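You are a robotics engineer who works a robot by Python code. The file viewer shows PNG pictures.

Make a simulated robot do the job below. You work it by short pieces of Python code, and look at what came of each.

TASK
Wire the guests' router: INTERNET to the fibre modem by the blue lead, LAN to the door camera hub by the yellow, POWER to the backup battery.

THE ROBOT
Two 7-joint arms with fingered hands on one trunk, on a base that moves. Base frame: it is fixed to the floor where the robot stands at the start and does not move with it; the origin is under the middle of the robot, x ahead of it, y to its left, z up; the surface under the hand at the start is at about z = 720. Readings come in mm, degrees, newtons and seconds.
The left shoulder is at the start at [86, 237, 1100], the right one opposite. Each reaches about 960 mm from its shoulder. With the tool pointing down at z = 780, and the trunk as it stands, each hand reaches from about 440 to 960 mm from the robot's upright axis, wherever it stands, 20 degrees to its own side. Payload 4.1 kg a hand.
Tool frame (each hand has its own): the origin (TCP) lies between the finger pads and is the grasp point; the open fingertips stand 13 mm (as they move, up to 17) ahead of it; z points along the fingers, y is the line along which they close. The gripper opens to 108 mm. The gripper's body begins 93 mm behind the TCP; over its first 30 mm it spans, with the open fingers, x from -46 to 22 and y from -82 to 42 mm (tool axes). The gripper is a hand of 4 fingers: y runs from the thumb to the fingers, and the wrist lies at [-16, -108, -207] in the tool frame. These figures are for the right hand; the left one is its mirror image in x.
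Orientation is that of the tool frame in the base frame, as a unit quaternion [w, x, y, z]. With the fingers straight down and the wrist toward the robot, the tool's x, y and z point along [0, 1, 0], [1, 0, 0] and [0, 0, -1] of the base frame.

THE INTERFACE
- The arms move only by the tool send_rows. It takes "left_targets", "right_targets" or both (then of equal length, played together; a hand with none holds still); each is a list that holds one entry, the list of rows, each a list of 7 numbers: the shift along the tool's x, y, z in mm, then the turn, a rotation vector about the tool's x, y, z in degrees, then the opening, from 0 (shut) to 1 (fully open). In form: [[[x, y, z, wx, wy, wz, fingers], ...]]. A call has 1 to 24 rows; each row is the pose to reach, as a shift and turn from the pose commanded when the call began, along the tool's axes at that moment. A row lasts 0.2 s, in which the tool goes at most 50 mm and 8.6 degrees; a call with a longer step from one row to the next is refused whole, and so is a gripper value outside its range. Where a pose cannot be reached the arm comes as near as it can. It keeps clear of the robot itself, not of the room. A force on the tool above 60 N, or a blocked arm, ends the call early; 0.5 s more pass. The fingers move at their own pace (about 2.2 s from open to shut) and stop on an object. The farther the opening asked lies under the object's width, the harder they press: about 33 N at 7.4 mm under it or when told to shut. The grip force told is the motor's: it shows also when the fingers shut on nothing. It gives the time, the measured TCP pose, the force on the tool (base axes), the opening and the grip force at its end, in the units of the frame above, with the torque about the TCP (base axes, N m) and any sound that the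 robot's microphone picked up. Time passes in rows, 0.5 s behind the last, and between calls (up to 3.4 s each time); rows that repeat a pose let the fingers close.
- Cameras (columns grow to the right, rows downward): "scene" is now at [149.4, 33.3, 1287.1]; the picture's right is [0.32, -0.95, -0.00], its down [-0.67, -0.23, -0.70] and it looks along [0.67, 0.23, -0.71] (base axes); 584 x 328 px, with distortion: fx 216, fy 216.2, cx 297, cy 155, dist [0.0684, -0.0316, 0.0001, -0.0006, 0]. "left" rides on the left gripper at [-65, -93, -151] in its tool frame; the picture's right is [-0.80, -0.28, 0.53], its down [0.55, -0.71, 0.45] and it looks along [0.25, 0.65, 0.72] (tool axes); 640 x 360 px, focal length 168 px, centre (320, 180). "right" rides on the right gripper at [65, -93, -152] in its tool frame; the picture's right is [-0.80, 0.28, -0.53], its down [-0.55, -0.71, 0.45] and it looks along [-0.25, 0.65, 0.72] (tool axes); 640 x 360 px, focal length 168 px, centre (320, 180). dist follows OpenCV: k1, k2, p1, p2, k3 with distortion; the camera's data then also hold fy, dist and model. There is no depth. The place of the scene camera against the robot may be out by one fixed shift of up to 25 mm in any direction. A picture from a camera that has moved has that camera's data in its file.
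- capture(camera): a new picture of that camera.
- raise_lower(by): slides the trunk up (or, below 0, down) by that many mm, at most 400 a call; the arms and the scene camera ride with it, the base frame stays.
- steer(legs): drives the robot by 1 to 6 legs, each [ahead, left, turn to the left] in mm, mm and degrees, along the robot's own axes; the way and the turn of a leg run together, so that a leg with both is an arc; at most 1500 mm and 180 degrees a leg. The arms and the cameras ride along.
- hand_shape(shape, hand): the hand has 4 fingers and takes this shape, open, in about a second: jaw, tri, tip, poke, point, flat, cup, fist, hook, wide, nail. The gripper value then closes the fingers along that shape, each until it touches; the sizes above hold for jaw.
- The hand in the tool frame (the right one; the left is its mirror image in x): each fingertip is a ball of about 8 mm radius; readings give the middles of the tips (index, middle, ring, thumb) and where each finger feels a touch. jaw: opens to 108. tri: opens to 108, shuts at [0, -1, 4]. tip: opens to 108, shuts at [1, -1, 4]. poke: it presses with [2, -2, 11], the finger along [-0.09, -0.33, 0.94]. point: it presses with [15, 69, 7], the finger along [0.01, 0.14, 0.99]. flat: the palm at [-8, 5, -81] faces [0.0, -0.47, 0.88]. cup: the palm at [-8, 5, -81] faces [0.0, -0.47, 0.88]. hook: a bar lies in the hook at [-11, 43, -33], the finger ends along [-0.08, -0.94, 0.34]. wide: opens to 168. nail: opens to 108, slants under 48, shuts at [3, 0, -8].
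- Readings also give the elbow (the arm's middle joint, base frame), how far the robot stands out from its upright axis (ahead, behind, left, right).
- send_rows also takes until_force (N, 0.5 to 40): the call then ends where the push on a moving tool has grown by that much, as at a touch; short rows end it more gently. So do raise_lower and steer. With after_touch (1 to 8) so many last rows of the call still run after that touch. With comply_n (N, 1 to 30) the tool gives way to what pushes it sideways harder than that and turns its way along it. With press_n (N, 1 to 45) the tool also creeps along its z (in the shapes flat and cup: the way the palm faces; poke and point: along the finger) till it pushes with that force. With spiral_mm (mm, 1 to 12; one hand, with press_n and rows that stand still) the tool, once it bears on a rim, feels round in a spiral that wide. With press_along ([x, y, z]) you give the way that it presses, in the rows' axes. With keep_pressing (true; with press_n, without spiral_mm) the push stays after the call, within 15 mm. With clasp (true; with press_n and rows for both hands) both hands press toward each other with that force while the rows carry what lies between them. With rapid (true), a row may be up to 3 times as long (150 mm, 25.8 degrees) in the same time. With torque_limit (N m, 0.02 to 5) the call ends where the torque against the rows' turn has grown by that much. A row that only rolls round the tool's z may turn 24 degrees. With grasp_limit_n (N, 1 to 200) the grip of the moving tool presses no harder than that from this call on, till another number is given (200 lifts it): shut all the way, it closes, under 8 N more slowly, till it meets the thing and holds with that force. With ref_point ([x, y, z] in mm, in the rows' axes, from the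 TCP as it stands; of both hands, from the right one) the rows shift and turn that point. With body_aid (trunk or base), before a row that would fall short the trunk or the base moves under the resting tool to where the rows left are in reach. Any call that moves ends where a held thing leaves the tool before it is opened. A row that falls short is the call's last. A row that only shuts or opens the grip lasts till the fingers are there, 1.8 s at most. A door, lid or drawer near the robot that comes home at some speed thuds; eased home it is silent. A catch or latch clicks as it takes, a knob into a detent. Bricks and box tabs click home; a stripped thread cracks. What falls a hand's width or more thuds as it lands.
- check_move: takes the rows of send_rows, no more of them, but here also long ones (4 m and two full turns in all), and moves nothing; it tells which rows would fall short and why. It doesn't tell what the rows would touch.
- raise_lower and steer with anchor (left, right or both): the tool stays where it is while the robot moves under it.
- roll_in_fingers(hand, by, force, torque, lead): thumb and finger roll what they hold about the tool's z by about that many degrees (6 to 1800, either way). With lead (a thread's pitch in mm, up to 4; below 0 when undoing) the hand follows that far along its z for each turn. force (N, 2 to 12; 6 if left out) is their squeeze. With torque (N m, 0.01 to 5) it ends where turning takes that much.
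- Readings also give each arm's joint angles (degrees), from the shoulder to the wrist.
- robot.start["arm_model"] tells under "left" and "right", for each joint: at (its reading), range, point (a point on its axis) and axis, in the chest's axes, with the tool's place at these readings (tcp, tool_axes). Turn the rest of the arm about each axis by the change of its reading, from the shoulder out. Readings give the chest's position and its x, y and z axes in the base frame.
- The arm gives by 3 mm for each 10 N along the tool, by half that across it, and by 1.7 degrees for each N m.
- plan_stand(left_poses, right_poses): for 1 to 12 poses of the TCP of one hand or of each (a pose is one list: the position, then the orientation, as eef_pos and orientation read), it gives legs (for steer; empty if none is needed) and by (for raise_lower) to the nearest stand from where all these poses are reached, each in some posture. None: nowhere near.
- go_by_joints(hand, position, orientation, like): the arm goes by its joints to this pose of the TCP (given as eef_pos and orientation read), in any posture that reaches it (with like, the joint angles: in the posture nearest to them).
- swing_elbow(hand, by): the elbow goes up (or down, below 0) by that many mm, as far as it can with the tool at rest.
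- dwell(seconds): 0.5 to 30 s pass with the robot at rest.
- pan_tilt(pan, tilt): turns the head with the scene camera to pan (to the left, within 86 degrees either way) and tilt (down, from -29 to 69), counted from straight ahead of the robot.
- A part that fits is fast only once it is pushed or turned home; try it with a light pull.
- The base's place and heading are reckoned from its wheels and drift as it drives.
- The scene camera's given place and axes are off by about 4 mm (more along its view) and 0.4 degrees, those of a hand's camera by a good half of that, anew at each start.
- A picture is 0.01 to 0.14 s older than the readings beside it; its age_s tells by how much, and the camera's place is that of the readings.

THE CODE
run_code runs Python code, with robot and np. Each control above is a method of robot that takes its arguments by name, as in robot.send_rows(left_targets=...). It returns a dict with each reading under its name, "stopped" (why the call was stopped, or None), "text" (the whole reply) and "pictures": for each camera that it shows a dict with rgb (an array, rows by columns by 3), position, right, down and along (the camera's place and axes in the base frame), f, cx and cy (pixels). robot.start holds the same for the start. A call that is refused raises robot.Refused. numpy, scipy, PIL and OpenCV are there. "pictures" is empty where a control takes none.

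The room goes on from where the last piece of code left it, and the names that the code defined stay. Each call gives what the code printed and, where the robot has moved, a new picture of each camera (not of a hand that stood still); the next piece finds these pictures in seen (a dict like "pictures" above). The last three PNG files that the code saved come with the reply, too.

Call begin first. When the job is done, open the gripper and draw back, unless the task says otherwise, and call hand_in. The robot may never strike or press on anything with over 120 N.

Request:
begin()

```text
The code runs in /workdir/runs/start0.
clock: 0.0
left_eef_pos: [561.5, 375.3, 1089.9]
left_orientation: [-0.001, 0.707, 0.707, -0.001]
left_force: [0.2, -0.4, 0.1]
left_moment: [0.0, -0.03, 0.01]
left_width: 107.6
left_finger_force: 0.2
left_shape: jaw
left_fingertips: [[-8.8, 61.5, 4.2], [10.2, 62.2, 4.3], [27.9, 62.0, 0.2], [6.8, -61.5, 2.4]]
left_joint angles: [48.2, 79.1, -11.5, 126.6, 77.7, -97.1, 51.4]
left_elbow: [245.7, 589.3, 1102.9]
right_eef_pos: [554.2, -95.4, 1033.9]
right_orientation: [0.001, 0.707, 0.707, 0.0]
right_force: [0.3, 0.1, -0.3]
right_moment: [0.02, 0.01, 0.0]
right_width: 107.7
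right_finger_force: 0.0
right_shape: jaw
right_fingertips: [[8.9, 60.5, 3.6], [-9.9, 61.7, 4.2], [-27.4, 62.1, 0.3], [-6.4, -61.0, 1.6]]
right_joint angles: [87.3, 55.2, -53.1, 113.9, -109.9, 97.1, -107.0]
right_elbow: [409.2, -441.6, 1181.0]
trunk travel left (down, up): [-600.0, 340.0]
robot x, y, heading: [0.8, 3.8, -0.2]
stands out: [643.0, 289.0, 667.0, 510.0]
chest position: [4.0, 2.2, 1093.4]
chest axes: [[1.0, 0.0, -0.0038], [0.0, 1.0, -0.001], [0.0038, 0.001, 1.0]]
head pan, tilt: [18.7, 45.1]
at 0 s; pictures: scene, right, left
```

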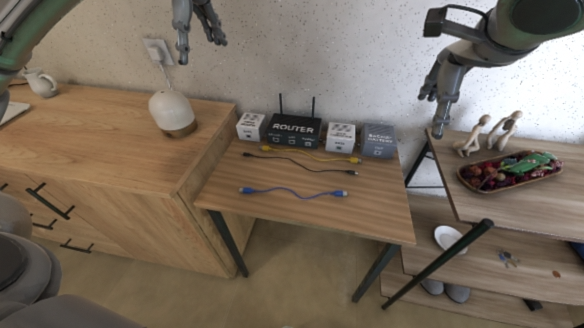

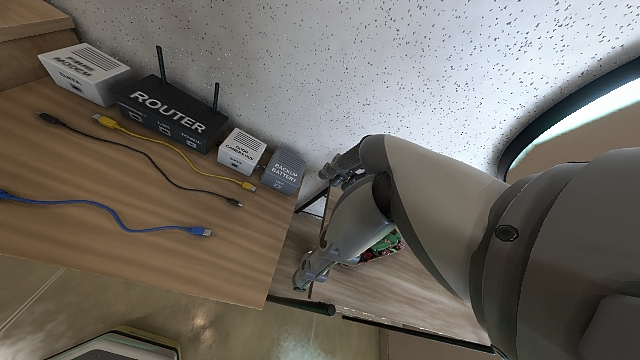

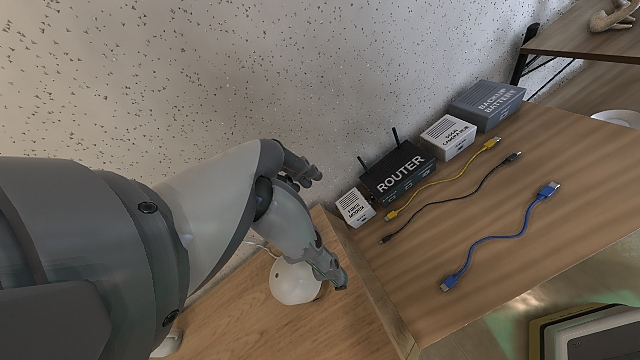

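```python
import numpy as np, cv2, json
from PIL import Image
print(robot.start.keys())
for k,v in robot.start['pictures'].items():
    print(k,{a:(b if a!='rgb' else b.shape) for a,b in v.items()})
print(robot.start['arm_model'])
def up(pic,name,box=None,s=3):
    im=pic['rgb']
    if box: im=im[box[1]:box[3],box[0]:box[2]]
    im=cv2.resize(np.ascontiguousarray(im),None,fx=s,fy=s,interpolation=cv2.INTER_CUBIC)
    Image.fromarray(im).save(name)
P=robot.start['pictures']
up(P['scene'],'s.png',(190,80,430,260),5)
up(P['right'],'r.png',(0,30,330,270),4)
up(P['left'],'l.png',(320,60,600,310),4)
```

```text
dict_keys(['stopped', 'text', 'clock', 'left_eef_pos', 'left_orientation', 'left_force', 'left_moment', 'left_width', 'left_finger_force', 'left_shape', 'left_fingertips', 'left_joint angles', 'left_elbow', 'right_eef_pos', 'right_orientation', 'right_force', 'right_moment', 'right_width', 'right_finger_force', 'right_shape', 'right_fingertips', 'right_joint angles', 'right_elbow', 'trunk travel left (down, up)', 'robot x, y, heading', 'stands out', 'chest position', 'chest axes', 'head pan, tilt', 'pictures', 'arm_model'])
scene {'position': array([ 149.4,   33.3, 1287.1]), 'right': array([ 3.207e-01, -9.472e-01, -3.000e-04]), 'down': array([-0.6734, -0.2278, -0.7033]), 'along': array([ 0.6661,  0.2258, -0.7109]), 'f': 216.0, 'cx': 297.0, 'cy': 155.0, 'fy': 216.2, 'dist': array([ 0.0684, -0.0316,  0.0001, -0.0006,  0.    ]), 'model': 'radial', 'age_s': 0.081, 'rgb': (328, 584, 3)}
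right {'position': array([ 460.6,  -30.6, 1186.8]), 'right': array([ 0.2847, -0.797 ,  0.5327]), 'down': array([-0.7061, -0.5501, -0.4459]), 'along': array([ 0.6485, -0.2492, -0.7193]), 'f': 167.5, 'cx': 320.0, 'cy': 180.0, 'age_s': 0.067, 'rgb': (360, 640, 3)}
left {'position': array([ 468.1,  310.7, 1241.6]), 'right': array([-0.2832, -0.7983, -0.5314]), 'down': array([-0.7061,  0.5485, -0.4478]), 'along': array([ 0.649 ,  0.2484, -0.719 ]), 'f': 167.5, 'cx': 320.0, 'cy': 180.0, 'age_s': 0.073, 'rgb': (360, 640, 3)}
{'left': {'at': [48.23, 79.1, -11.45, 126.61, 77.68, -97.06, 51.37], 'range': [[-66.0, 170.0], [-23.0, 147.0], [-147.0, 147.0], [2.0, 144.0], [-164.0, 164.0], [-115.0, 115.0], [-172.0, 172.0]], 'point': [[65.8, 164.6, 0.7], [82.0, 236.0, 7.8], [122.3, 343.5, 3.6], [241.2, 585.7, 11.4], [308.9, 522.3, 71.0], [443.1, 388.8, 208.2], [476.5, 388.9, 164.5]], 'axis': [[0.0011, -0.9551, -0.2964], [0.6635, -0.2211, 0.7148], [-0.3513, -0.9355, 0.0367], [0.5157, -0.2261, -0.8264], [-0.4177, 0.7758, -0.4729], [-0.6208, -0.6238, -0.4749], [-0.6071, -0.0009, 0.7947]], 'slides': [False, False, False, False, False, False, False], 'tcp': [552.7, 372.8, 1.9], 'tool_axes': [[0.0, 1.0, 0.0011], [1.0, 0.0, 0.0066], [0.0066, 0.0011, -1.0]]}, 'right': {'at': [87.33, 55.16, -53.08, 113.86, -109.88, 97.14, -107.05], 'range': [[-66.0, 170.0], [-23.0, 147.0], [-147.0, 147.0], [2.0, 144.0], [-164.0, 164.0], [-115.0, 115.0], [-172.0, 172.0]], 'point': [[65.8, -166.7, 0.4], [87.5, -234.2, 20.2], [177.8, -303.0, 37.4], [405.1, -439.1, 88.9], [450.8, -346.4, 127.1], [436.2, -114.3, 151.2], [469.6, -114.3, 107.5]], 'axis': [[-0.0011, -0.9556, 0.2946], [-0.043, -0.2943, -0.9548], [0.7869, -0.5989, 0.1492], [-0.3354, -0.2121, 0.9179], [0.1554, 0.9485, 0.276], [-0.7597, 0.2934, -0.5804], [0.6073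, 0.0007, -0.7945]], 'slides': [False, False, False, False, False, False, False], 'tcp': [545.8, -98.0, -55.0], 'tool_axes': [[-0.0002, 1.0, 0.0007], [1.0, 0.0002, 0.0068], [0.0068, 0.0007, -1.0]]}}
at 0 s; pictures: s.png, r.png, l.png
```

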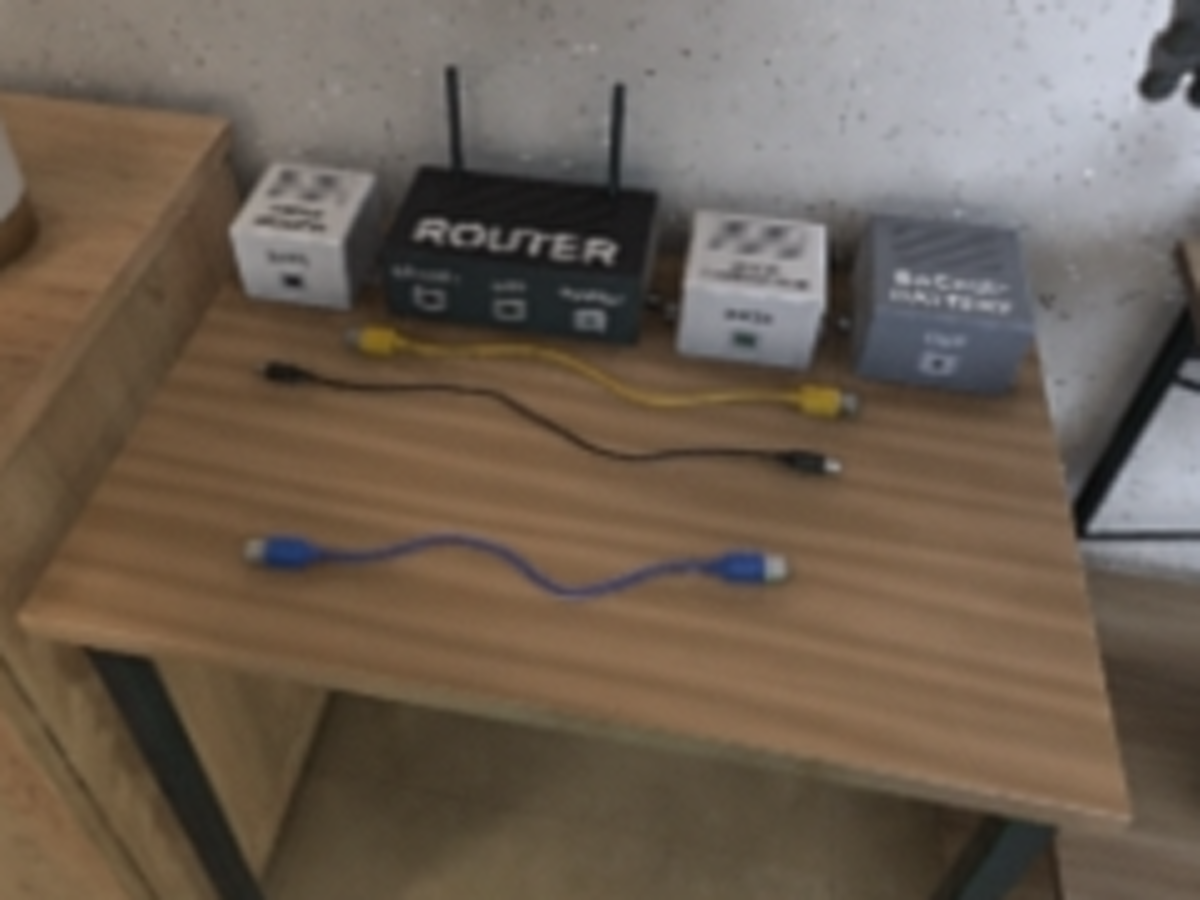

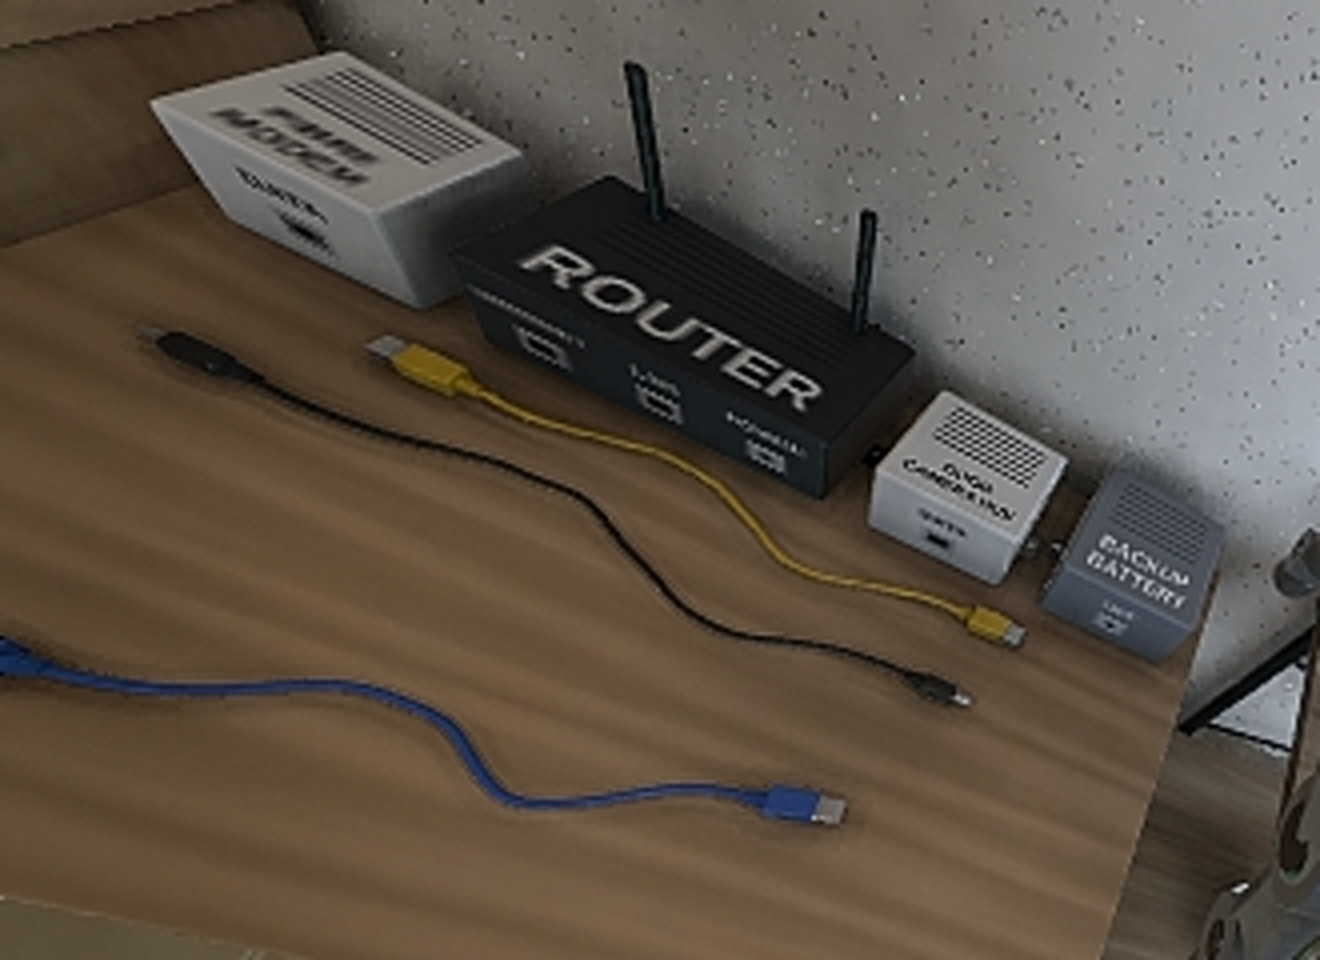

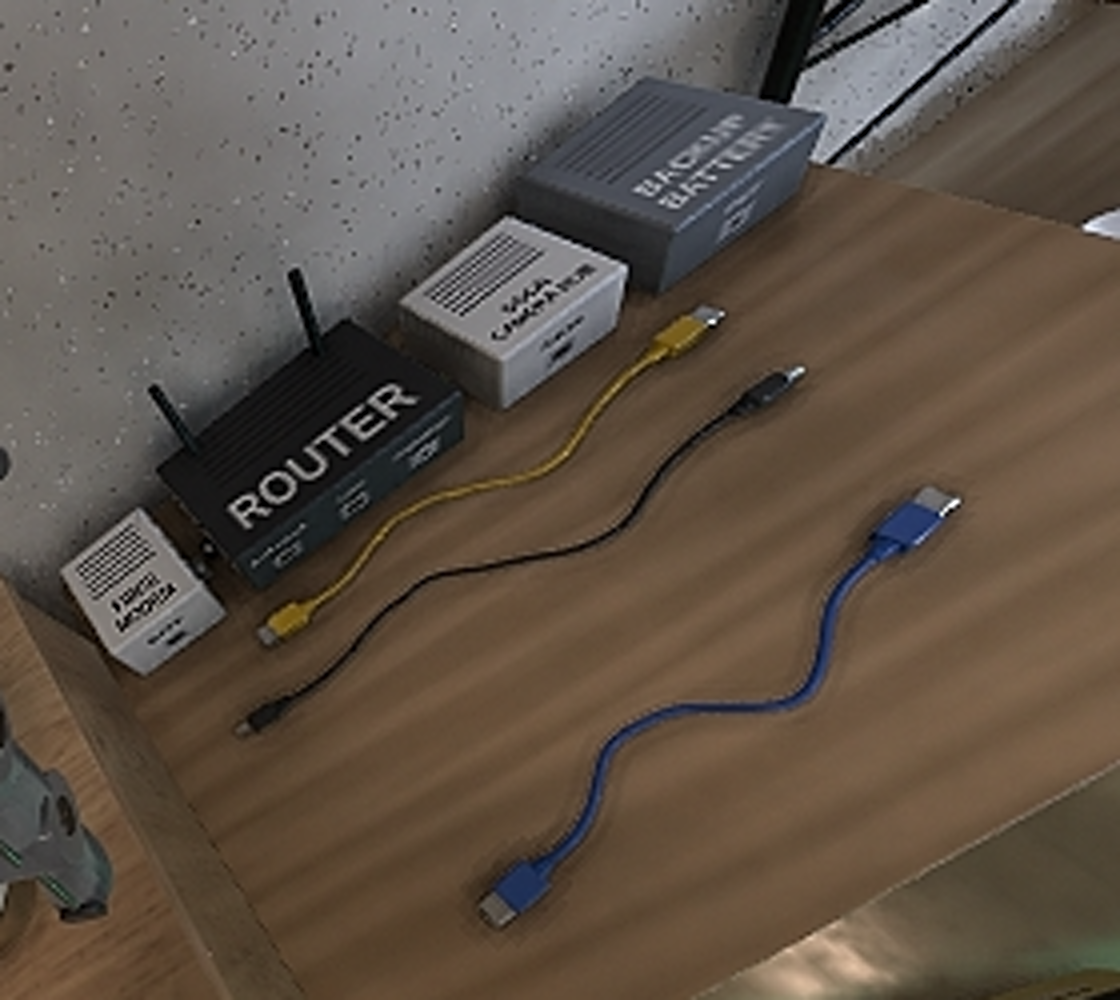

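```python
from scipy.spatial.transform import Rotation as Rot
import time
def ray(pic,u,v):
    fy=pic.get('fy',pic['f'])
    if 'dist' in pic:
        K=np.array([[pic['f'],0,pic['cx']],[0,fy,pic['cy']],[0,0,1.]])
        x,y=cv2.undistortPoints(np.array([[[u,v]]],float),K,np.array(pic['dist'],float))[0,0]
    else:
        x=(u-pic['cx'])/pic['f']; y=(v-pic['cy'])/fy
    d=x*np.array(pic['right'])+y*np.array(pic['down'])+np.array(pic['along'])
    return np.array(pic['position'],float),d/np.linalg.norm(d)
def onz(pic,u,v,z):
    o,d=ray(pic,u,v); return o+d*(z-o[2])/d[2]
def onx(pic,u,v,x):
    o,d=ray(pic,u,v); return o+d*(x-o[0])/d[0]
def tri(obs):
    A=np.zeros((3,3));b=np.zeros(3);R=[]
    for pic,u,v in obs:
        o,d=ray(pic,u,v);M=np.eye(3)-np.outer(d,d);A+=M;b+=M@o;R.append((o,M))
    p=np.linalg.solve(A,b)
    return p.round(1),[round(float(np.linalg.norm(M@(p-o))),1) for o,M in R]
def proj(pic,p):
    q=np.array(p,float)-pic['position']
    x=q@pic['right']/(q@pic['along']);y=q@pic['down']/(q@pic['along'])
    if 'dist' in pic:
        k1,k2,p1,p2,k3=pic['dist'];r2=x*x+y*y;s=1+k1*r2+k2*r2*r2
        x,y=x*s+2*p1*x*y+p2*(r2+2*x*x),y*s+p1*(r2+2*y*y)+2*p2*x*y
    return np.array([pic['cx']+pic['f']*x,pic['cy']+pic.get('fy',pic['f'])*y])
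np.set_printoptions(suppress=True,precision=2,linewidth=160)
def S(x,y): return (P['scene'],190+(x+.5)/5-.5,80+(y+.5)/5-.5)
def Rr(x,y): return (P['right'],(x+.5)/4-.5,30+(y+.5)/4-.5)
def L(x,y): return (P['left'],320+(x+.5)/4-.5,60+(y+.5)/4-.5)
pts={'modem':[S(293,281),Rr(305,235),L(177,637)],
'inet':[S(430,298),Rr(542,348),L(288,553)],
'lan':[S(510,309),Rr(660,404),L(354,503)],
'pow':[S(590,320),Rr(767,457),L(423,452)],
'hub':[S(744,340),Rr(938,541),L(561,353)],
'bat':[S(937,363),Rr(1111,625),L(737,217)],
'yelL':[S(380,341),Rr(428,368),L(288,620)],
'yelR':[S(821,401),Rr(988,624),L(680,335)],
'blkL':[S(285,373),Rr(195,352),L(265,715)],
'blkR':[S(805,461),Rr(935,688),L(768,390)],
'bluR':[S(744,567),Rr(790,803),L(905,525)],
'bluL':[S(288,551),L(522,886)],
'routerTR':[S(643,286),Rr(824,434),L(463,392)],
'routerBR':[S(636,343),Rr(820,498),L(464,438)],
'modemBR':[S(349,307),Rr(417,308),L(226,614)],
'modemTR':[S(342,237),Rr(374,214),L(222,600)],
'ant1':[S(451,68),Rr(633,66),L(155,388)],
'ant2':[S(619,86),Rr(869,213),L(295,271)],
}
for k,o in pts.items():
    print(k,tri(o),tri(o[1:]) if len(o)>2 else '')
for n,(x,y) in dict(fl=(22,615),fr=(1128,815),br=(1030,330),bl=(235,270)).items(): print(n,onz(*S(x,y),720))
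for n,(x,y) in dict(cab1=(228,122),cab2=(0,470)).items(): print(n,[onz(*S(x,y),z) for z in (800,850,900)])
```

```text
modem (array([676. , 396.4, 757.5]), [9.6, 7.8, 2.1]) (array([679.2, 396.5, 746.3]), [0.4, 0.4])
inet (array([690. , 294.2, 758.2]), [8.2, 7.4, 1.7]) (array([693.2, 293.6, 746.7]), [0.2, 0.2])
lan (array([698.8, 236.3, 757. ]), [7.3, 6.7, 2.2]) (array([702. , 235.3, 745.7]), [0.2, 0.2])
pow (array([707. , 178.2, 755.3]), [7.5, 7.0, 2.9]) (array([710.7, 176.5, 742.8]), [0.3, 0.3])
hub (array([719.6,  70.4, 756. ]), [7.4, 6.5, 5.0]) (array([724. ,  67.2, 741.5]), [1.3, 1.3])
bat (array([736.2, -57.7, 758.3]), [7.1, 6.4, 4.9]) (array([742. , -64.1, 742.1]), [0.2, 0.2])
yelL (array([653.6, 320.7, 740.9]), [6.7, 6.1, 1.4]) (array([655.8, 320.7, 731. ]), [0.1, 0.1])
yelR (array([694.9,  11.6, 739.6]), [6.1, 5.2, 4.5]) (array([698.2,   8.2, 726.1]), [0.4, 0.4])
blkL (array([603.6, 370. , 740.6]), [6.9, 5.7, 1.4]) (array([605. , 369.7, 732.3]), [0.1, 0.1])
blkR (array([637.6,  13.2, 740. ]), [5.7, 5.4, 4.1]) (array([639.8,   9.6, 726.5]), [0.2, 0.2])
bluR (array([545.3,  35. , 738.2]), [4.6, 5.0, 3.0]) (array([545.3,  32.2, 726.8]), [0.6, 0.6])
bluL (array([467.8, 297.8, 748.5]), [1.9, 1.9]) 
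routerTR (array([711.4, 145.7, 797. ]), [3.6, 3.5, 5.2]) (array([712.9, 145. , 791.4]), [3.6, 3.6])
routerBR (array([710.7, 145.8, 738. ]), [7.5, 6.4, 5.2]) (array([714.6, 144.5, 723.5]), [1.5, 1.5])
modemBR (array([681.8, 357.3, 738. ]), [8.9, 7.6, 2.0]) (array([685.1, 357.5, 726. ]), [0.1, 0.1])
modemTR (array([669.9, 346.6, 811.4]), [11.8, 11.3, 10.4]) (array([674.3, 347.9, 794.9]), [7.7, 7.7])
ant1 (array([782.4, 306.2, 889.4]), [10.0, 7.6, 4.0]) (array([787.2, 305.4, 879.4]), [1.0, 1.0])
ant2 (array([799. , 189.8, 888.5]), [9.0, 6.9, 4.3]) (array([803.7, 187.9, 878.8]), [1.1, 1.1])
fl [392.46 441.1  720.  ]
fr [ 476.72 -179.35  720.  ]
br [ 848.86 -126.39  720.  ]
bl [717.94 485.35 720.  ]
cab1 [array([802.55, 521.48, 800.  ]), array([735.51, 471.37, 850.  ]), array([668.46, 421.26, 900.  ])]
cab2 [array([435.28, 457.05, 800.  ]), array([405.94, 413.55, 850.  ]), array([376.59, 370.05, 900.  ])]
at 0 s; pictures: none, as the robot has not moved
```

```python
last=dict(robot.start)
def upd(r):
    global last
    last=r
    return r
def q2R(q): return Rot.from_quat([q[1],q[2],q[3],q[0]]).as_matrix()
def R2q(R):
    q=Rot.from_matrix(R).as_quat(); return [float(q[3]),float(q[0]),float(q[1]),float(q[2])]
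def pose(h,r=None):
    r=r or last
    return np.array(r[h+'_eef_pos'],float),q2R(r[h+'_orientation'])
for sh in ['tri','tip','nail']:
    r=upd(robot.hand_shape(shape=sh,hand='right'))
    print(sh,r['right_fingertips'],r['right_width'])
r=upd(robot.hand_shape(shape='tip',hand='left'))
print(r['text'])
```

```text
tri [[10.1, 60.7, 3.8], [-9.9, 61.7, 4.2], [-27.9, -8.1, -57.6], [-6.4, -61.0, 1.6]] 105.3
tip [[1.6, 60.6, 2.9], [-11.2, -4.2, -46.6], [-26.8, -7.9, -58.6], [-6.4, -61.0, 1.6]] 99.9
nail [[1.6, 60.6, 2.9], [-9.4, -5.0, -50.9], [-26.8, -7.9, -58.6], [-6.4, -61.0, 1.6]] 99.8
clock: 3.7
left_eef_pos: [560.0, 374.9, 1088.5]
left_orientation: [0.0, 0.707, 0.707, -0.002]
left_force: [1.4, 0.2, 0.2]
left_moment: [0.0, -0.01, 0.0]
left_width: 103.8
left_finger_force: 0.1
left_shape: tip
left_fingertips: [[-0.2, 59.7, 3.7], [10.6, -3.8, -49.4], [26.9, -8.0, -52.8], [6.8, -61.5, 2.4]]
left_joint angles: [48.2, 79.1, -11.4, 126.6, 77.7, -97.0, 51.4]
left_elbow: [245.7, 588.0, 1105.1]
right_eef_pos: [554.1, -95.3, 1034.3]
right_orientation: [0.0, 0.707, 0.707, -0.001]
right_force: [1.3, -0.1, 0.2]
right_moment: [-0.01, -0.02, 0.02]
right_width: 99.8
right_finger_force: 0.0
right_shape: nail
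right_fingertips: [[1.6, 60.6, 2.9], [-9.4, -5.0, -50.9], [-26.8, -7.9, -58.6], [-6.4, -61.0, 1.6]]
right_joint angles: [87.4, 55.1, -53.1, 113.8, -109.8, 97.2, -107.1]
right_elbow: [409.2, -441.6, 1181.0]
trunk travel left (down, up): [-600.0, 340.0]
robot x, y, heading: [0.8, 3.8, -0.2]
stands out: [631.0, 289.0, 668.0, 510.0]
chest position: [3.9, 2.2, 1093.4]
chest axes: [[1.0, 0.0, -0.0038], [0.0, 1.0, -0.001], [0.0038, 0.001, 1.0]]
head pan, tilt: [18.7, 45.1]
at 4 s; pictures: scene, right, left
```

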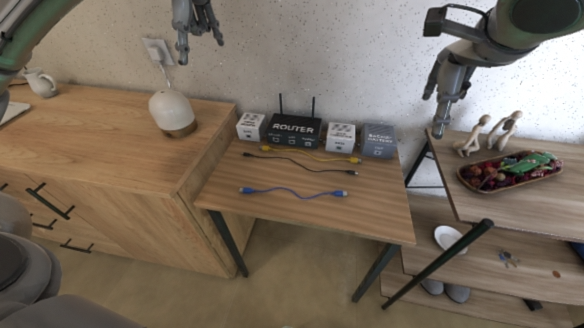

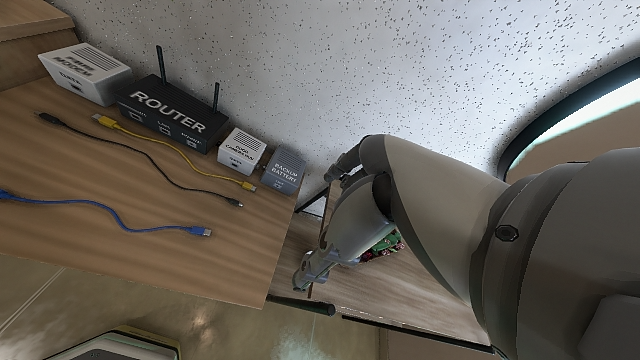

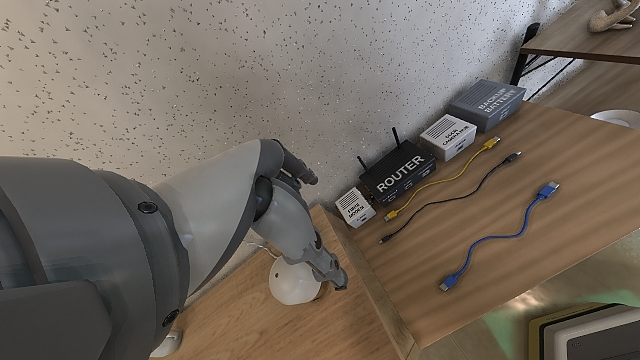

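```python
from scipy.optimize import least_squares
AM=robot.start['arm_model']
def fk_chest(h,q):
    m=AM[h];Rm=np.eye(3);t=np.zeros(3);pts=[]
    for i in range(7):
        p=np.array(m['point'][i]);a=np.array(m['axis'][i]);a=a/np.linalg.norm(a)
        pts.append(Rm@p+t)
        Ri=Rot.from_rotvec(a*np.radians(q[i]-m['at'][i])).as_matrix()
        t=t+Rm@(p-Ri@p);Rm=Rm@Ri
    return Rm@np.array(m['tcp'])+t,Rm@np.array(m['tool_axes']).T,np.array(pts)
def fk(h,q,chest=None):
    C=np.array(last['chest axes']).T;c=np.array(last['chest position']) if chest is None else np.array(chest)
    p,R,pts=fk_chest(h,q)
    return C@p+c,C@R,pts@C.T+c
def ik(h,p,R,q0=None,chest=None,w=0.02):
    q0=np.array(q0 if q0 is not None else last[h+'_joint angles'],float)
    rg=np.array(AM[h]['range'])
    def f(q):
        pp,RR,_=fk(h,q,chest)
        return np.r_[pp-p,Rot.from_matrix(RR@R.T).as_rotvec()*200,w*(q-q0)]
    s=least_squares(f,np.clip(q0,rg[:,0]+3.1,rg[:,1]-3.1),bounds=(rg[:,0]+3,rg[:,1]-3))
    return s.x,np.linalg.norm(s.fun[:3]),np.linalg.norm(s.fun[3:6])/200*57.3
print(fk('left',last['left_joint angles'])[0],last['left_eef_pos'])
print(fk('right',last['right_joint angles'])[0],last['right_eef_pos'])
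def Rz(a): return Rot.from_euler('z',a,degrees=True).as_matrix()
def gR(head,tilt,sx,roll=0):
    # plug points along heading; sx=+1: plug along tool +x, -1: along tool -x; tilt: fingers lean toward plug direction
    x=np.array([sx,0,0.]);z=np.array([0,0,-1.]);R=np.c_[x,np.cross(z,x),z]
    return Rz(head)@Rot.from_euler('x',roll,degrees=True).as_matrix()@Rot.from_euler('y',-tilt,degrees=True).as_matrix()@R
print(gR(0,30,1))
def cont(h,poses,chest=None,q0=None):
    q=np.array(q0 if q0 is not None else last[h+'_joint angles'],float)
    p0,R0,_=fk(h,q,chest)
    for p,R in poses:
        rv=Rot.from_matrix(R@R0.T).as_rotvec()
        for s in np.linspace(0,1,6)[1:]:
            q,e1,e2=ik(h,p0+(np.array(p)-p0)*s,Rot.from_rotvec(rv*s).as_matrix()@R0,q,chest)
        p0,R0=np.array(p,float),R
    return q,e1,e2
socks=dict(modem=(679,396,745),inet=(693,294,745),lan=(702,235,745),pow=(711,176,745),hub=(724,67,745),bat=(742,-64,745))
for h in ['left','right']:
  for sx in (1,-1):
    for n in ['modem','inet','pow','bat']:
        p=np.array(socks[n])-[15,2,0]
        q,e1,e2=cont(h,[(p,gR(8,30,sx))])
        print(h,sx,n,q.round(0),round(e1,1),round(e2,1),fk(h,q)[2][3].round(0))
```

```text
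[ 556.7   374.88 1092.98] [560.0, 374.9, 1088.5]
[ 549.26  -95.54 1036.68] [554.1, -95.3, 1034.3]
[[ 0.87  0.    0.5 ]
 [ 0.   -1.    0.  ]
 [ 0.5   0.   -0.87]]
left 1 modem [ 24.  60. -22.  99.  84. -55. -71.] 0.0 0.0 [223. 554. 927.]
left 1 inet [ 32.  57. -36. 105.  72. -49. -54.] 0.0 0.0 [263. 533. 928.]
left 1 pow [ 41.  49. -49. 105.  57. -47. -36.] 0.0 0.0 [323. 481. 921.]
left 1 bat [ 59.  24. -66.  86.  42. -47. -14.] 0.0 0.0 [424. 306. 930.]
left -1 modem [  30.   38.  -37.  100.    2. -109.  140.] 0.0 0.0 [282. 444. 841.]
left -1 inet [  50.   43.  -68.  102.   26. -112.  169.] 0.4 0.2 [368. 438. 933.]
left -1 pow [  56.   30.  -69.   92.   27. -112.  169.] 12.0 4.7 [407. 351. 922.]
left -1 bat [  72.  -11.  -72.   37.   30. -106.  169.] 0.0 0.0 [399.  62. 960.]
right 1 modem [  88.  -20.  -73.   31. -139.   78.  -23.] 81.4 24.4 [ 378.   12. 1037.]
right 1 inet [  85.  -20.  -67.   27. -149.   87.  -27.] 40.0 12.7 [ 379.    7. 1026.]
right 1 pow [  83.  -20.  -58.   18. -161.   92.  -33.] 0.2 0.1 [ 380.    4. 1022.]
right 1 bat [  66.   21.  -62.   73. -158.  104.  -34.] 0.0 0.0 [ 446. -271.  968.]
right -1 modem [ 105.  -20. -131.   35. -161.  -11.  -98.] 26.7 8.0 [ 376.   26. 1101.]
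right -1 inet [ 110.  -17. -144.   41. -144.  -17. -104.] 0.0 0.0 [ 387.   14. 1131.]
right -1 pow [ 110.   -1. -143.   57. -122.  -18. -137.] 0.0 0.0 [ 434.  -68. 1178.]
right -1 bat [ 103.   30. -136.   71. -140.  -23. -148.] 0.0 0.0 [ 465. -270. 1195.]
at 4 s; pictures: none, as the robot has not moved
```

```python
A=np.zeros((3,3));b=np.zeros(3)
for k in ['modem','inet','lan','pow','bat','yelL','yelR','blkL','blkR','bluR','modemBR','ant1','ant2']:
    p=tri(pts[k][1:])[0];o,d=ray(*pts[k][0]);M=np.eye(3)-np.outer(d,d);A+=M;b+=M@(p-o)
soff=np.linalg.solve(A,b);print(soff)
Ps=dict(P['scene']);Ps['position']=Ps['position']+soff
def S2(x,y): return (Ps,190+(x+.5)/5-.5,80+(y+.5)/5-.5)
print(tri([S2(228,122),(P['left'],319,204)]))
print(tri([S2(288,551),L(522,886)]))
for n,(x,y) in dict(fl=(22,615),fr=(1128,815),br=(1030,330),bl=(235,270)).items(): print(n,onz(*S2(x,y),720))
for z in (800,820,840): print(z,onz(Ps,177,190,z),onz(*S2(228,122),z),onz(P['left'],319,204,z),onz(P['left'],402,345,z))
up(P['left'],'l.png',(220,160,460,360),4)
up(P['scene'],'s.png',(100,60,300,290),4)
```

```text
[  0.88  -5.99 -17.19]
(array([779.2, 498. , 800.6]), [0.5, 0.5])
(array([469.4, 295.5, 727.4]), [0.4, 0.4])
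fl [385.97 422.75 720.  ]
fr [ 467.69 -178.89  720.  ]
br [ 828.54 -127.53  720.  ]
bl [701.59 465.66 720.  ]
800 [369.97 430.51 800.  ] [780.39 498.27 800.  ] [779.22 498.53 800.  ] [410.52 434.42 800.  ]
820 [360.62 413.35 820.  ] [753.57 478.22 820.  ] [765.13 490.02 820.  ] [413.12 428.82 820.  ]
840 [351.27 396.19 840.  ] [726.75 458.18 840.  ] [751.04 481.51 840.  ] [415.73 423.21 840.  ]
at 4 s; pictures: l.png, s.png
```

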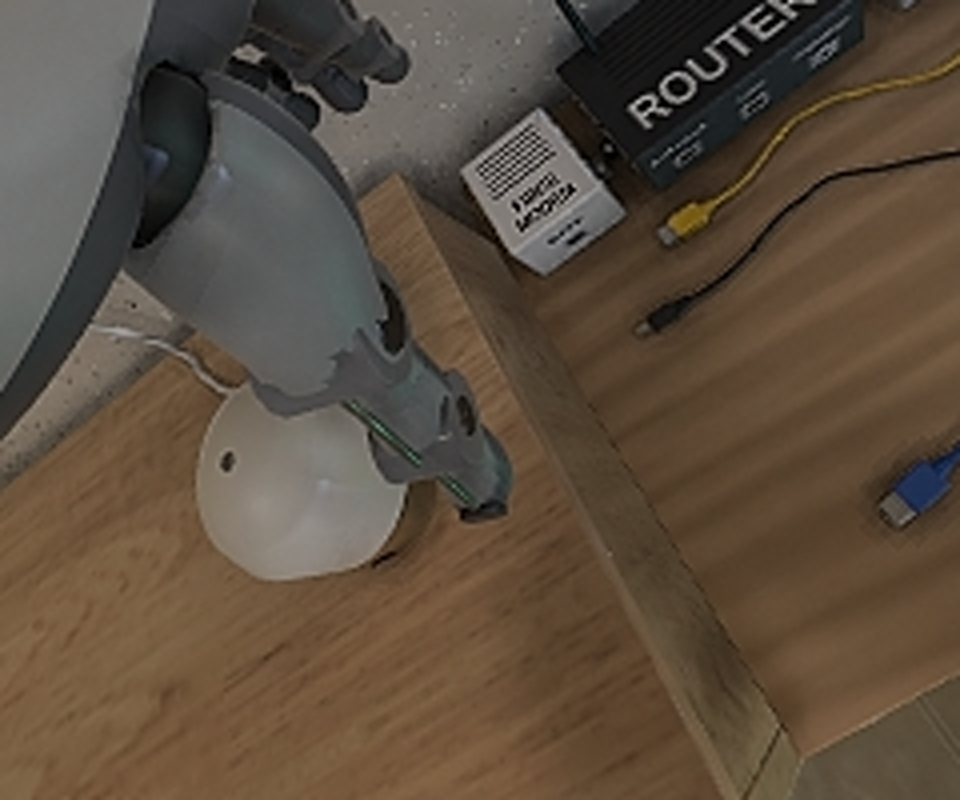

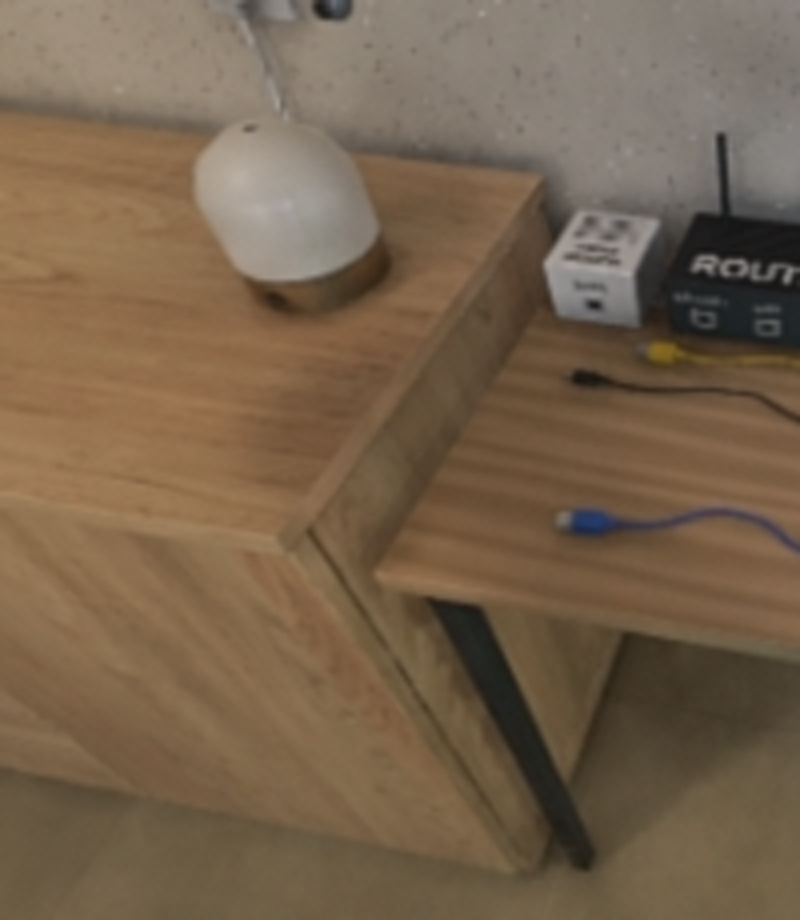

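```python
G={'left':1.0,'right':1.0}
def mkrow(p0,R0,p,R,g):
    return [float(x) for x in np.r_[R0.T@(np.array(p,float)-p0),np.degrees(Rot.from_matrix(R0.T@R).as_rotvec()),g]]
def interp(p0,R0,p,R,step=35,astep=7):
    rv=Rot.from_matrix(R@R0.T).as_rotvec()
    n=int(max(1,np.ceil(np.linalg.norm(np.array(p)-p0)/step),np.ceil(np.degrees(np.linalg.norm(rv))/astep)))
    return [(p0+(np.array(p,float)-p0)*s,Rot.from_rotvec(rv*s).as_matrix()@R0) for s in np.arange(1,n+1)/n]
def brief(h,r=None):
    r=r or last
    s=f"{h} pos {r[h+'_eef_pos']} F {r[h+'_force']} M {r[h+'_moment']} w {r[h+'_width']} gf {r[h+'_finger_force']} q {np.round(r[h+'_joint angles']).astype(int).tolist()} elb {np.round(r[h+'_elbow']).astype(int).tolist()} stop={r['stopped']}"
    known=('clock','left_','right_','trunk travel','robot x','stands out','chest','head pan')
    ex=[l for l in r['text'].split('\n') if (not l.startswith(known)) or 'touch' in l]
    print(s,ex if ex else '')
def move(h,p=None,R=None,g=None,step=35,astep=7,hold=0,quiet=False,**kw):
    p0,R0=pose(h)
    p=p0 if p is None else np.array(p,float);R=R0 if R is None else R
    if g is not None: G[h]=g
    way=interp(p0,R0,p,R,step,astep);way+=[way[-1]]*hold
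    while way:
        p0,R0=pose(h)
        ch,way=way[:24],way[24:]
        r=upd(robot.send_rows(**{h+'_targets':[[mkrow(p0,R0,a,b,G[h]) for a,b in ch]]},**kw))
        if r['stopped']: break
    if not quiet:
        p1,R1=pose(h)
        brief(h);print('   err',(p1-p).round(1),round(np.degrees(Rot.from_matrix(R1@R.T).magnitude()),1))
    return r
def chk(h,poses):
    p0,R0=pose(h)
    r=robot.check_move(**{h+'_targets':[[mkrow(p0,R0,a,b,G[h]) for a,b in poses]]})
    print(r['text'] if 'text' in r else r)
def campos(h,p,R):
    return np.array(p)+R@np.array([65 if h=='right' else -65,-93,-152.])
for hd,t,p in [(8,80,(740,110,860)),(8,60,(740,110,850)),(-20,80,(760,60,860)),(-20,60,(760,60,850))]:
    R=gR(hd,t,-1)
    q,e1,e2=cont('right',[(p,R)]);print(campos('right',p,R),q,e1,e2,fk('right',q)[2][[3,5]])
    chk('right',[(p,R)])
```

```text
[593.53  -4.5  822.38] [  93.88   29.68  -95.09   86.73 -161.     26.18 -169.  ] 13.696018763987972 15.414852258003851 [[ 471.35 -274.37 1153.18]
 [ 575.46   -4.62  982.1 ]]
right hand would fall short: row 1 (row 1: joint 5 at its end (1 is at the shoulder); short by 121.0 mm and 44.0 degrees; another posture of the arm reaches the last pose; with body_aid the robot looks for a place from which the rows are in reach)
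right fingertips at the last pose, as now bent (base frame): [[733.0, 169.0, 859.0], [691.0, 98.0, 879.0], [687.0, 93.0, 898.0], [750.0, 49.0, 867.0]]
[590.4   -4.94 869.71] [  90.43   30.95  -93.47   84.55 -157.72   19.51 -168.84] 0.00349180260177673 0.0018182504315638226 [[ 470.85 -289.23 1133.35]
 [ 585.55  -20.94  967.47]]
every row is in reach
right fingertips at the last pose, as now bent (base frame): [[732.0, 169.0, 848.0], [701.0, 99.0, 885.0], [703.0, 95.0, 904.0], [752.0, 49.0, 856.0]]
[576.92  27.67 822.38] [ 118.59   -4.14 -143.19   85.51 -161.     62.27  -99.67] 0.01080232465600939 0.01193920921697452 [[ 408.15  -36.02 1216.83]
 [ 534.1    27.13  911.84]]
every row is in reach
right fingertips at the last pose, as now bent (base frame): [[782.0, 115.0, 859.0], [712.0, 71.0, 879.0], [706.0, 69.0, 897.0], [741.0, 0.0, 867.0]]
[573.95  28.75 869.71] [  88.26   27.6   -88.55   86.13 -159.54   51.29 -159.27] 0.0021226441653175226 0.0005370845019166133 [[ 473.58 -271.62 1114.75]
 [ 562.15   16.89  967.47]]
every row is in reach
right fingertips at the last pose, as now bent (base frame): [[782.0, 115.0, 848.0], [721.0, 68.0, 885.0], [721.0, 64.0, 904.0], [743.0, 0.0, 856.0]]
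at 8 s; pictures: scene
```

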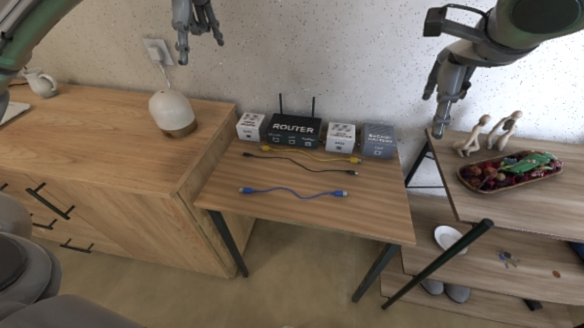

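```python
r=move('right',(640,20,980),gR(-40,30,-1),g=0.35)
r=move('right',(730,50,860),gR(-20,60,-1))
```

```text
right pos [639.5, 19.5, 980.2] F [0.2, 0.2, 0.2] M [-0.01, 0.01, -0.01] w 37.3 gf 0.0 q [92, 39, -67, 100, -123, 76, -157] elb [456, -339, 1174] stop=None ["right joints allow a turn about the tool's z of: [340.0, -10.0]"]
   err [-0.5 -0.5  0.2] 0.3
right pos [730.7, 47.1, 860.3] F [-0.4, 0.6, 0.4] M [0.06, -0.01, -0.01] w 37.3 gf 0.1 q [96, 30, -97, 95, -159, 55, -148] elb [470, -274, 1163] stop=None ["right joints allow a turn about the tool's z of: [0.0, -30.0]"]
   err [ 0.7 -2.9  0.3] 0.2
at 15 s; pictures: scene, right
```

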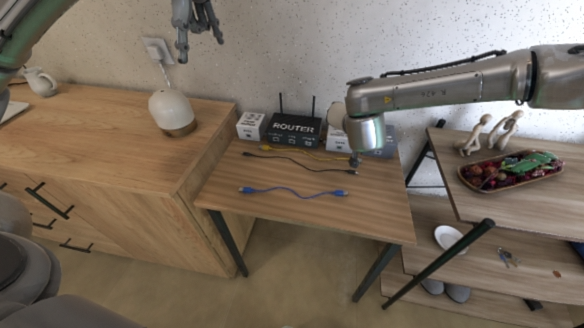

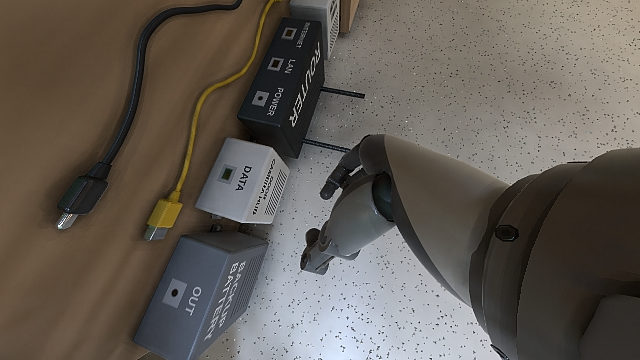

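```python
def virt(pic,target,fov_mm=100,size=700,upv=(0,0,1)):
    # virtual upright camera at the same place looking at target
    o=np.array(pic['position'],float);a=np.array(target,float)-o;D=np.linalg.norm(a);a/=D
    rt=np.cross(a,upv);rt/=np.linalg.norm(rt);dn=np.cross(a,rt)
    f=size*D/fov_mm
    v=dict(position=o,right=rt,down=dn,along=a,f=f,cx=size/2,cy=size/2)
    uu,vv=np.meshgrid(np.arange(size),np.arange(size))
    d=((uu-size/2)/f)[...,None]*rt+((vv-size/2)/f)[...,None]*dn+a
    v['rgb']=sample(pic,o+d*D)
    return v
def projN(pic,Pn):
    q=Pn-np.array(pic['position'],float);zz=np.maximum(q@np.array(pic['along']),1e-3)
    x=q@np.array(pic['right'])/zz;y=q@np.array(pic['down'])/zz
    if 'dist' in pic:
        k1,k2,p1,p2,k3=pic['dist'];r2=x*x+y*y;s=1+k1*r2+k2*r2*r2
        x,y=x*s+2*p1*x*y+p2*(r2+2*x*x),y*s+p1*(r2+2*y*y)+2*p2*x*y
    return pic['cx']+pic['f']*x,pic['cy']+pic.get('fy',pic['f'])*y
def sample(pic,Pn):
    u,v=projN(pic,Pn)
    return cv2.remap(np.ascontiguousarray(pic['rgb']),u.astype(np.float32),v.astype(np.float32),cv2.INTER_CUBIC)
def gam(im,g=0.7): return (255*(im/255.)**g).astype(np.uint8)
def save(name,ims,cols=None):
    if not isinstance(ims,list): ims=[ims]
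    cols=cols or len(ims)
    while len(ims)%cols: ims.append(np.zeros_like(ims[0]))
    Image.fromarray(np.vstack([np.hstack(ims[i:i+cols]) for i in range(0,len(ims),cols)])).save(name)
V1=seen['right']
save('a.png',[gam(virt(V1,socks[k],60,450)['rgb']) for k in ['inet','lan','pow','hub','bat']],3)
save('b.png',[gam(virt(V1,p,80,600)['rgb']) for p in [(698,8,726),(640,10,726)]])
```

```text
at 15 s; pictures: a.png, b.png
```

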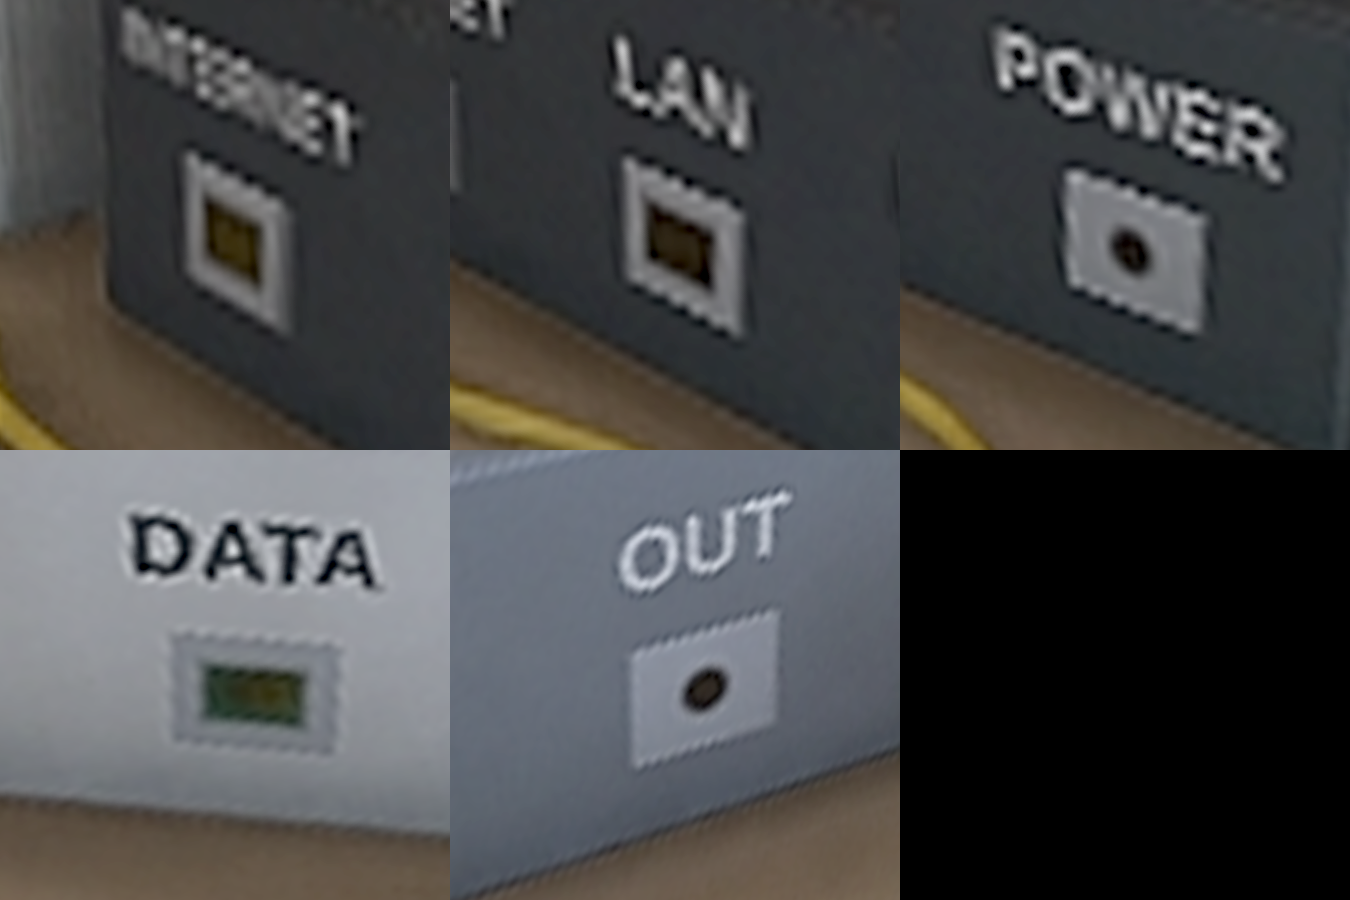

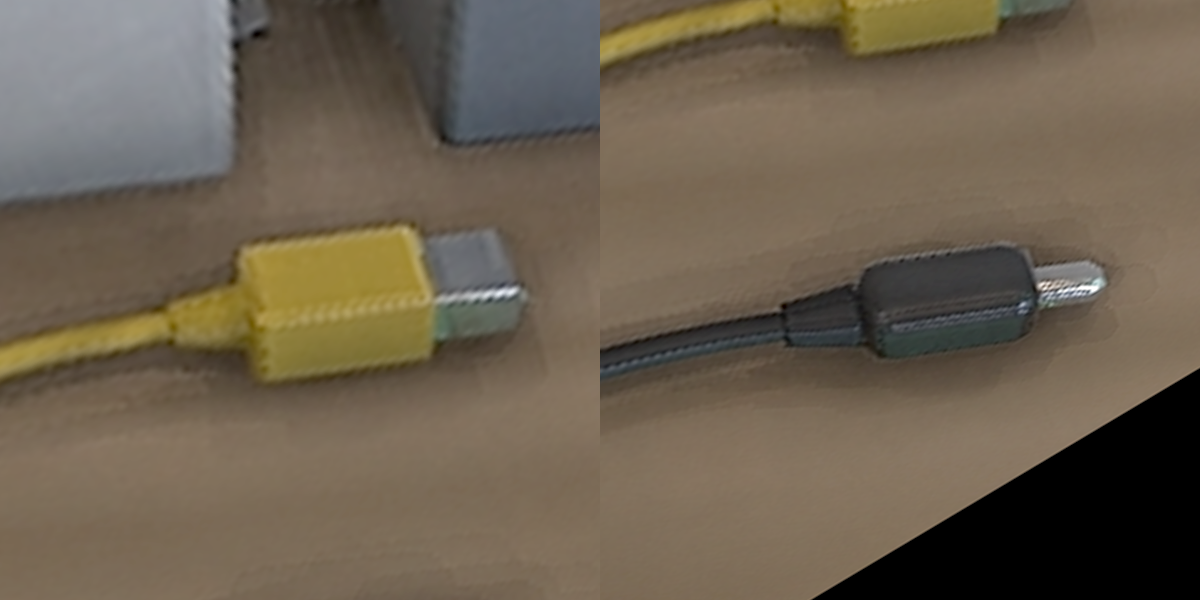

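```python
r=move('right',(660,-20,900),gR(-30,45,-1))
V2=robot.capture(camera='right')['pictures']['right']
chk('left',[((640,340,980),gR(45,30,1)),((690,350,860),gR(30,60,1))])
r=move('left',(620,340,990),gR(50,30,1),g=0.35)
```

```text
right pos [661.4, -18.7, 901.0] F [-0.3, -1.2, -0.1] M [-0.04, -0.02, -0.05] w 37.3 gf 0.1 q [101, 42, -94, 108, -139, 59, -145] elb [445, -339, 1217] stop=None ["right joints allow a turn about the tool's z of: [360.0, -20.0]"]
   err [1.4 1.3 1. ] 0.3
every row is in reach
left fingertips at the last pose, as now bent (base frame): [[722.0, 299.0, 859.0], [653.0, 333.0, 896.0], [652.0, 336.0, 915.0], [663.0, 405.0, 867.0]]
left pos [619.9, 339.2, 991.8] F [-0.9, -0.4, 0.8] M [0.01, 0.0, -0.01] w 39.7 gf 0.0 q [43, 72, -27, 131, 54, -80, 11] elb [265, 572, 1043] stop=None ["left joints allow a turn about the tool's z of: [210.0, -70.0]"]
   err [-0.1 -0.8  1.8] 0.3
at 19 s; pictures: scene, right, left
```

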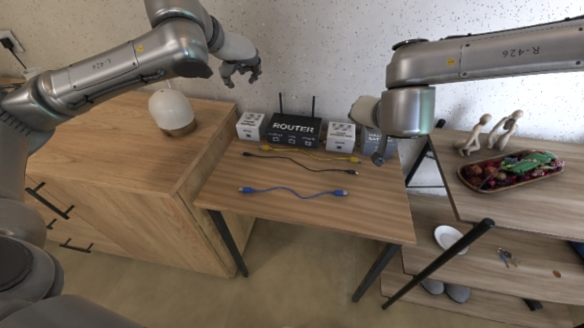

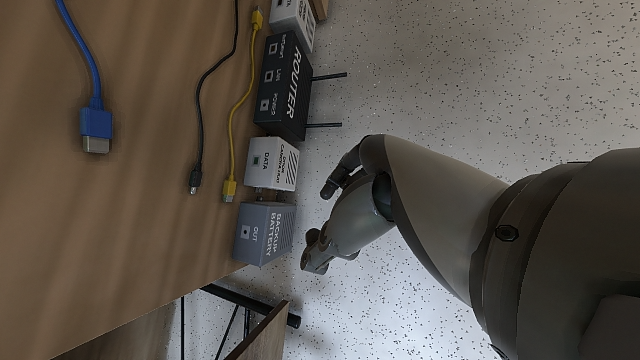

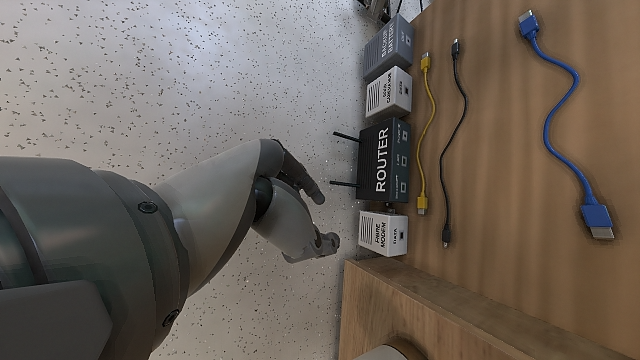

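```python
V3=seen['left']
r=move('left',(705,350,850),gR(30,60,1))
V4=robot.capture(camera='left')['pictures']['left']
save('a.png',[gam(virt(V4,socks[k],60,450)['rgb']) for k in ['modem','inet','lan','pow','hub','bat']],3)
save('b.png',[gam(virt(V4,p,80,600)['rgb']) for p in [(656,321,726),(605,370,726)]])
```

```text
left pos [704.7, 350.6, 850.3] F [0.4, 0.7, -0.7] M [0.01, 0.0, 0.04] w 39.5 gf 0.1 q [25, 61, -38, 115, 11, -44, -11] elb [226, 551, 924] stop=None ["left joints allow a turn about the tool's z of: [240.0, -70.0]"]
   err [-0.3  0.6  0.3] 0.6
at 21 s; pictures: scene, left, a.png, b.png
```

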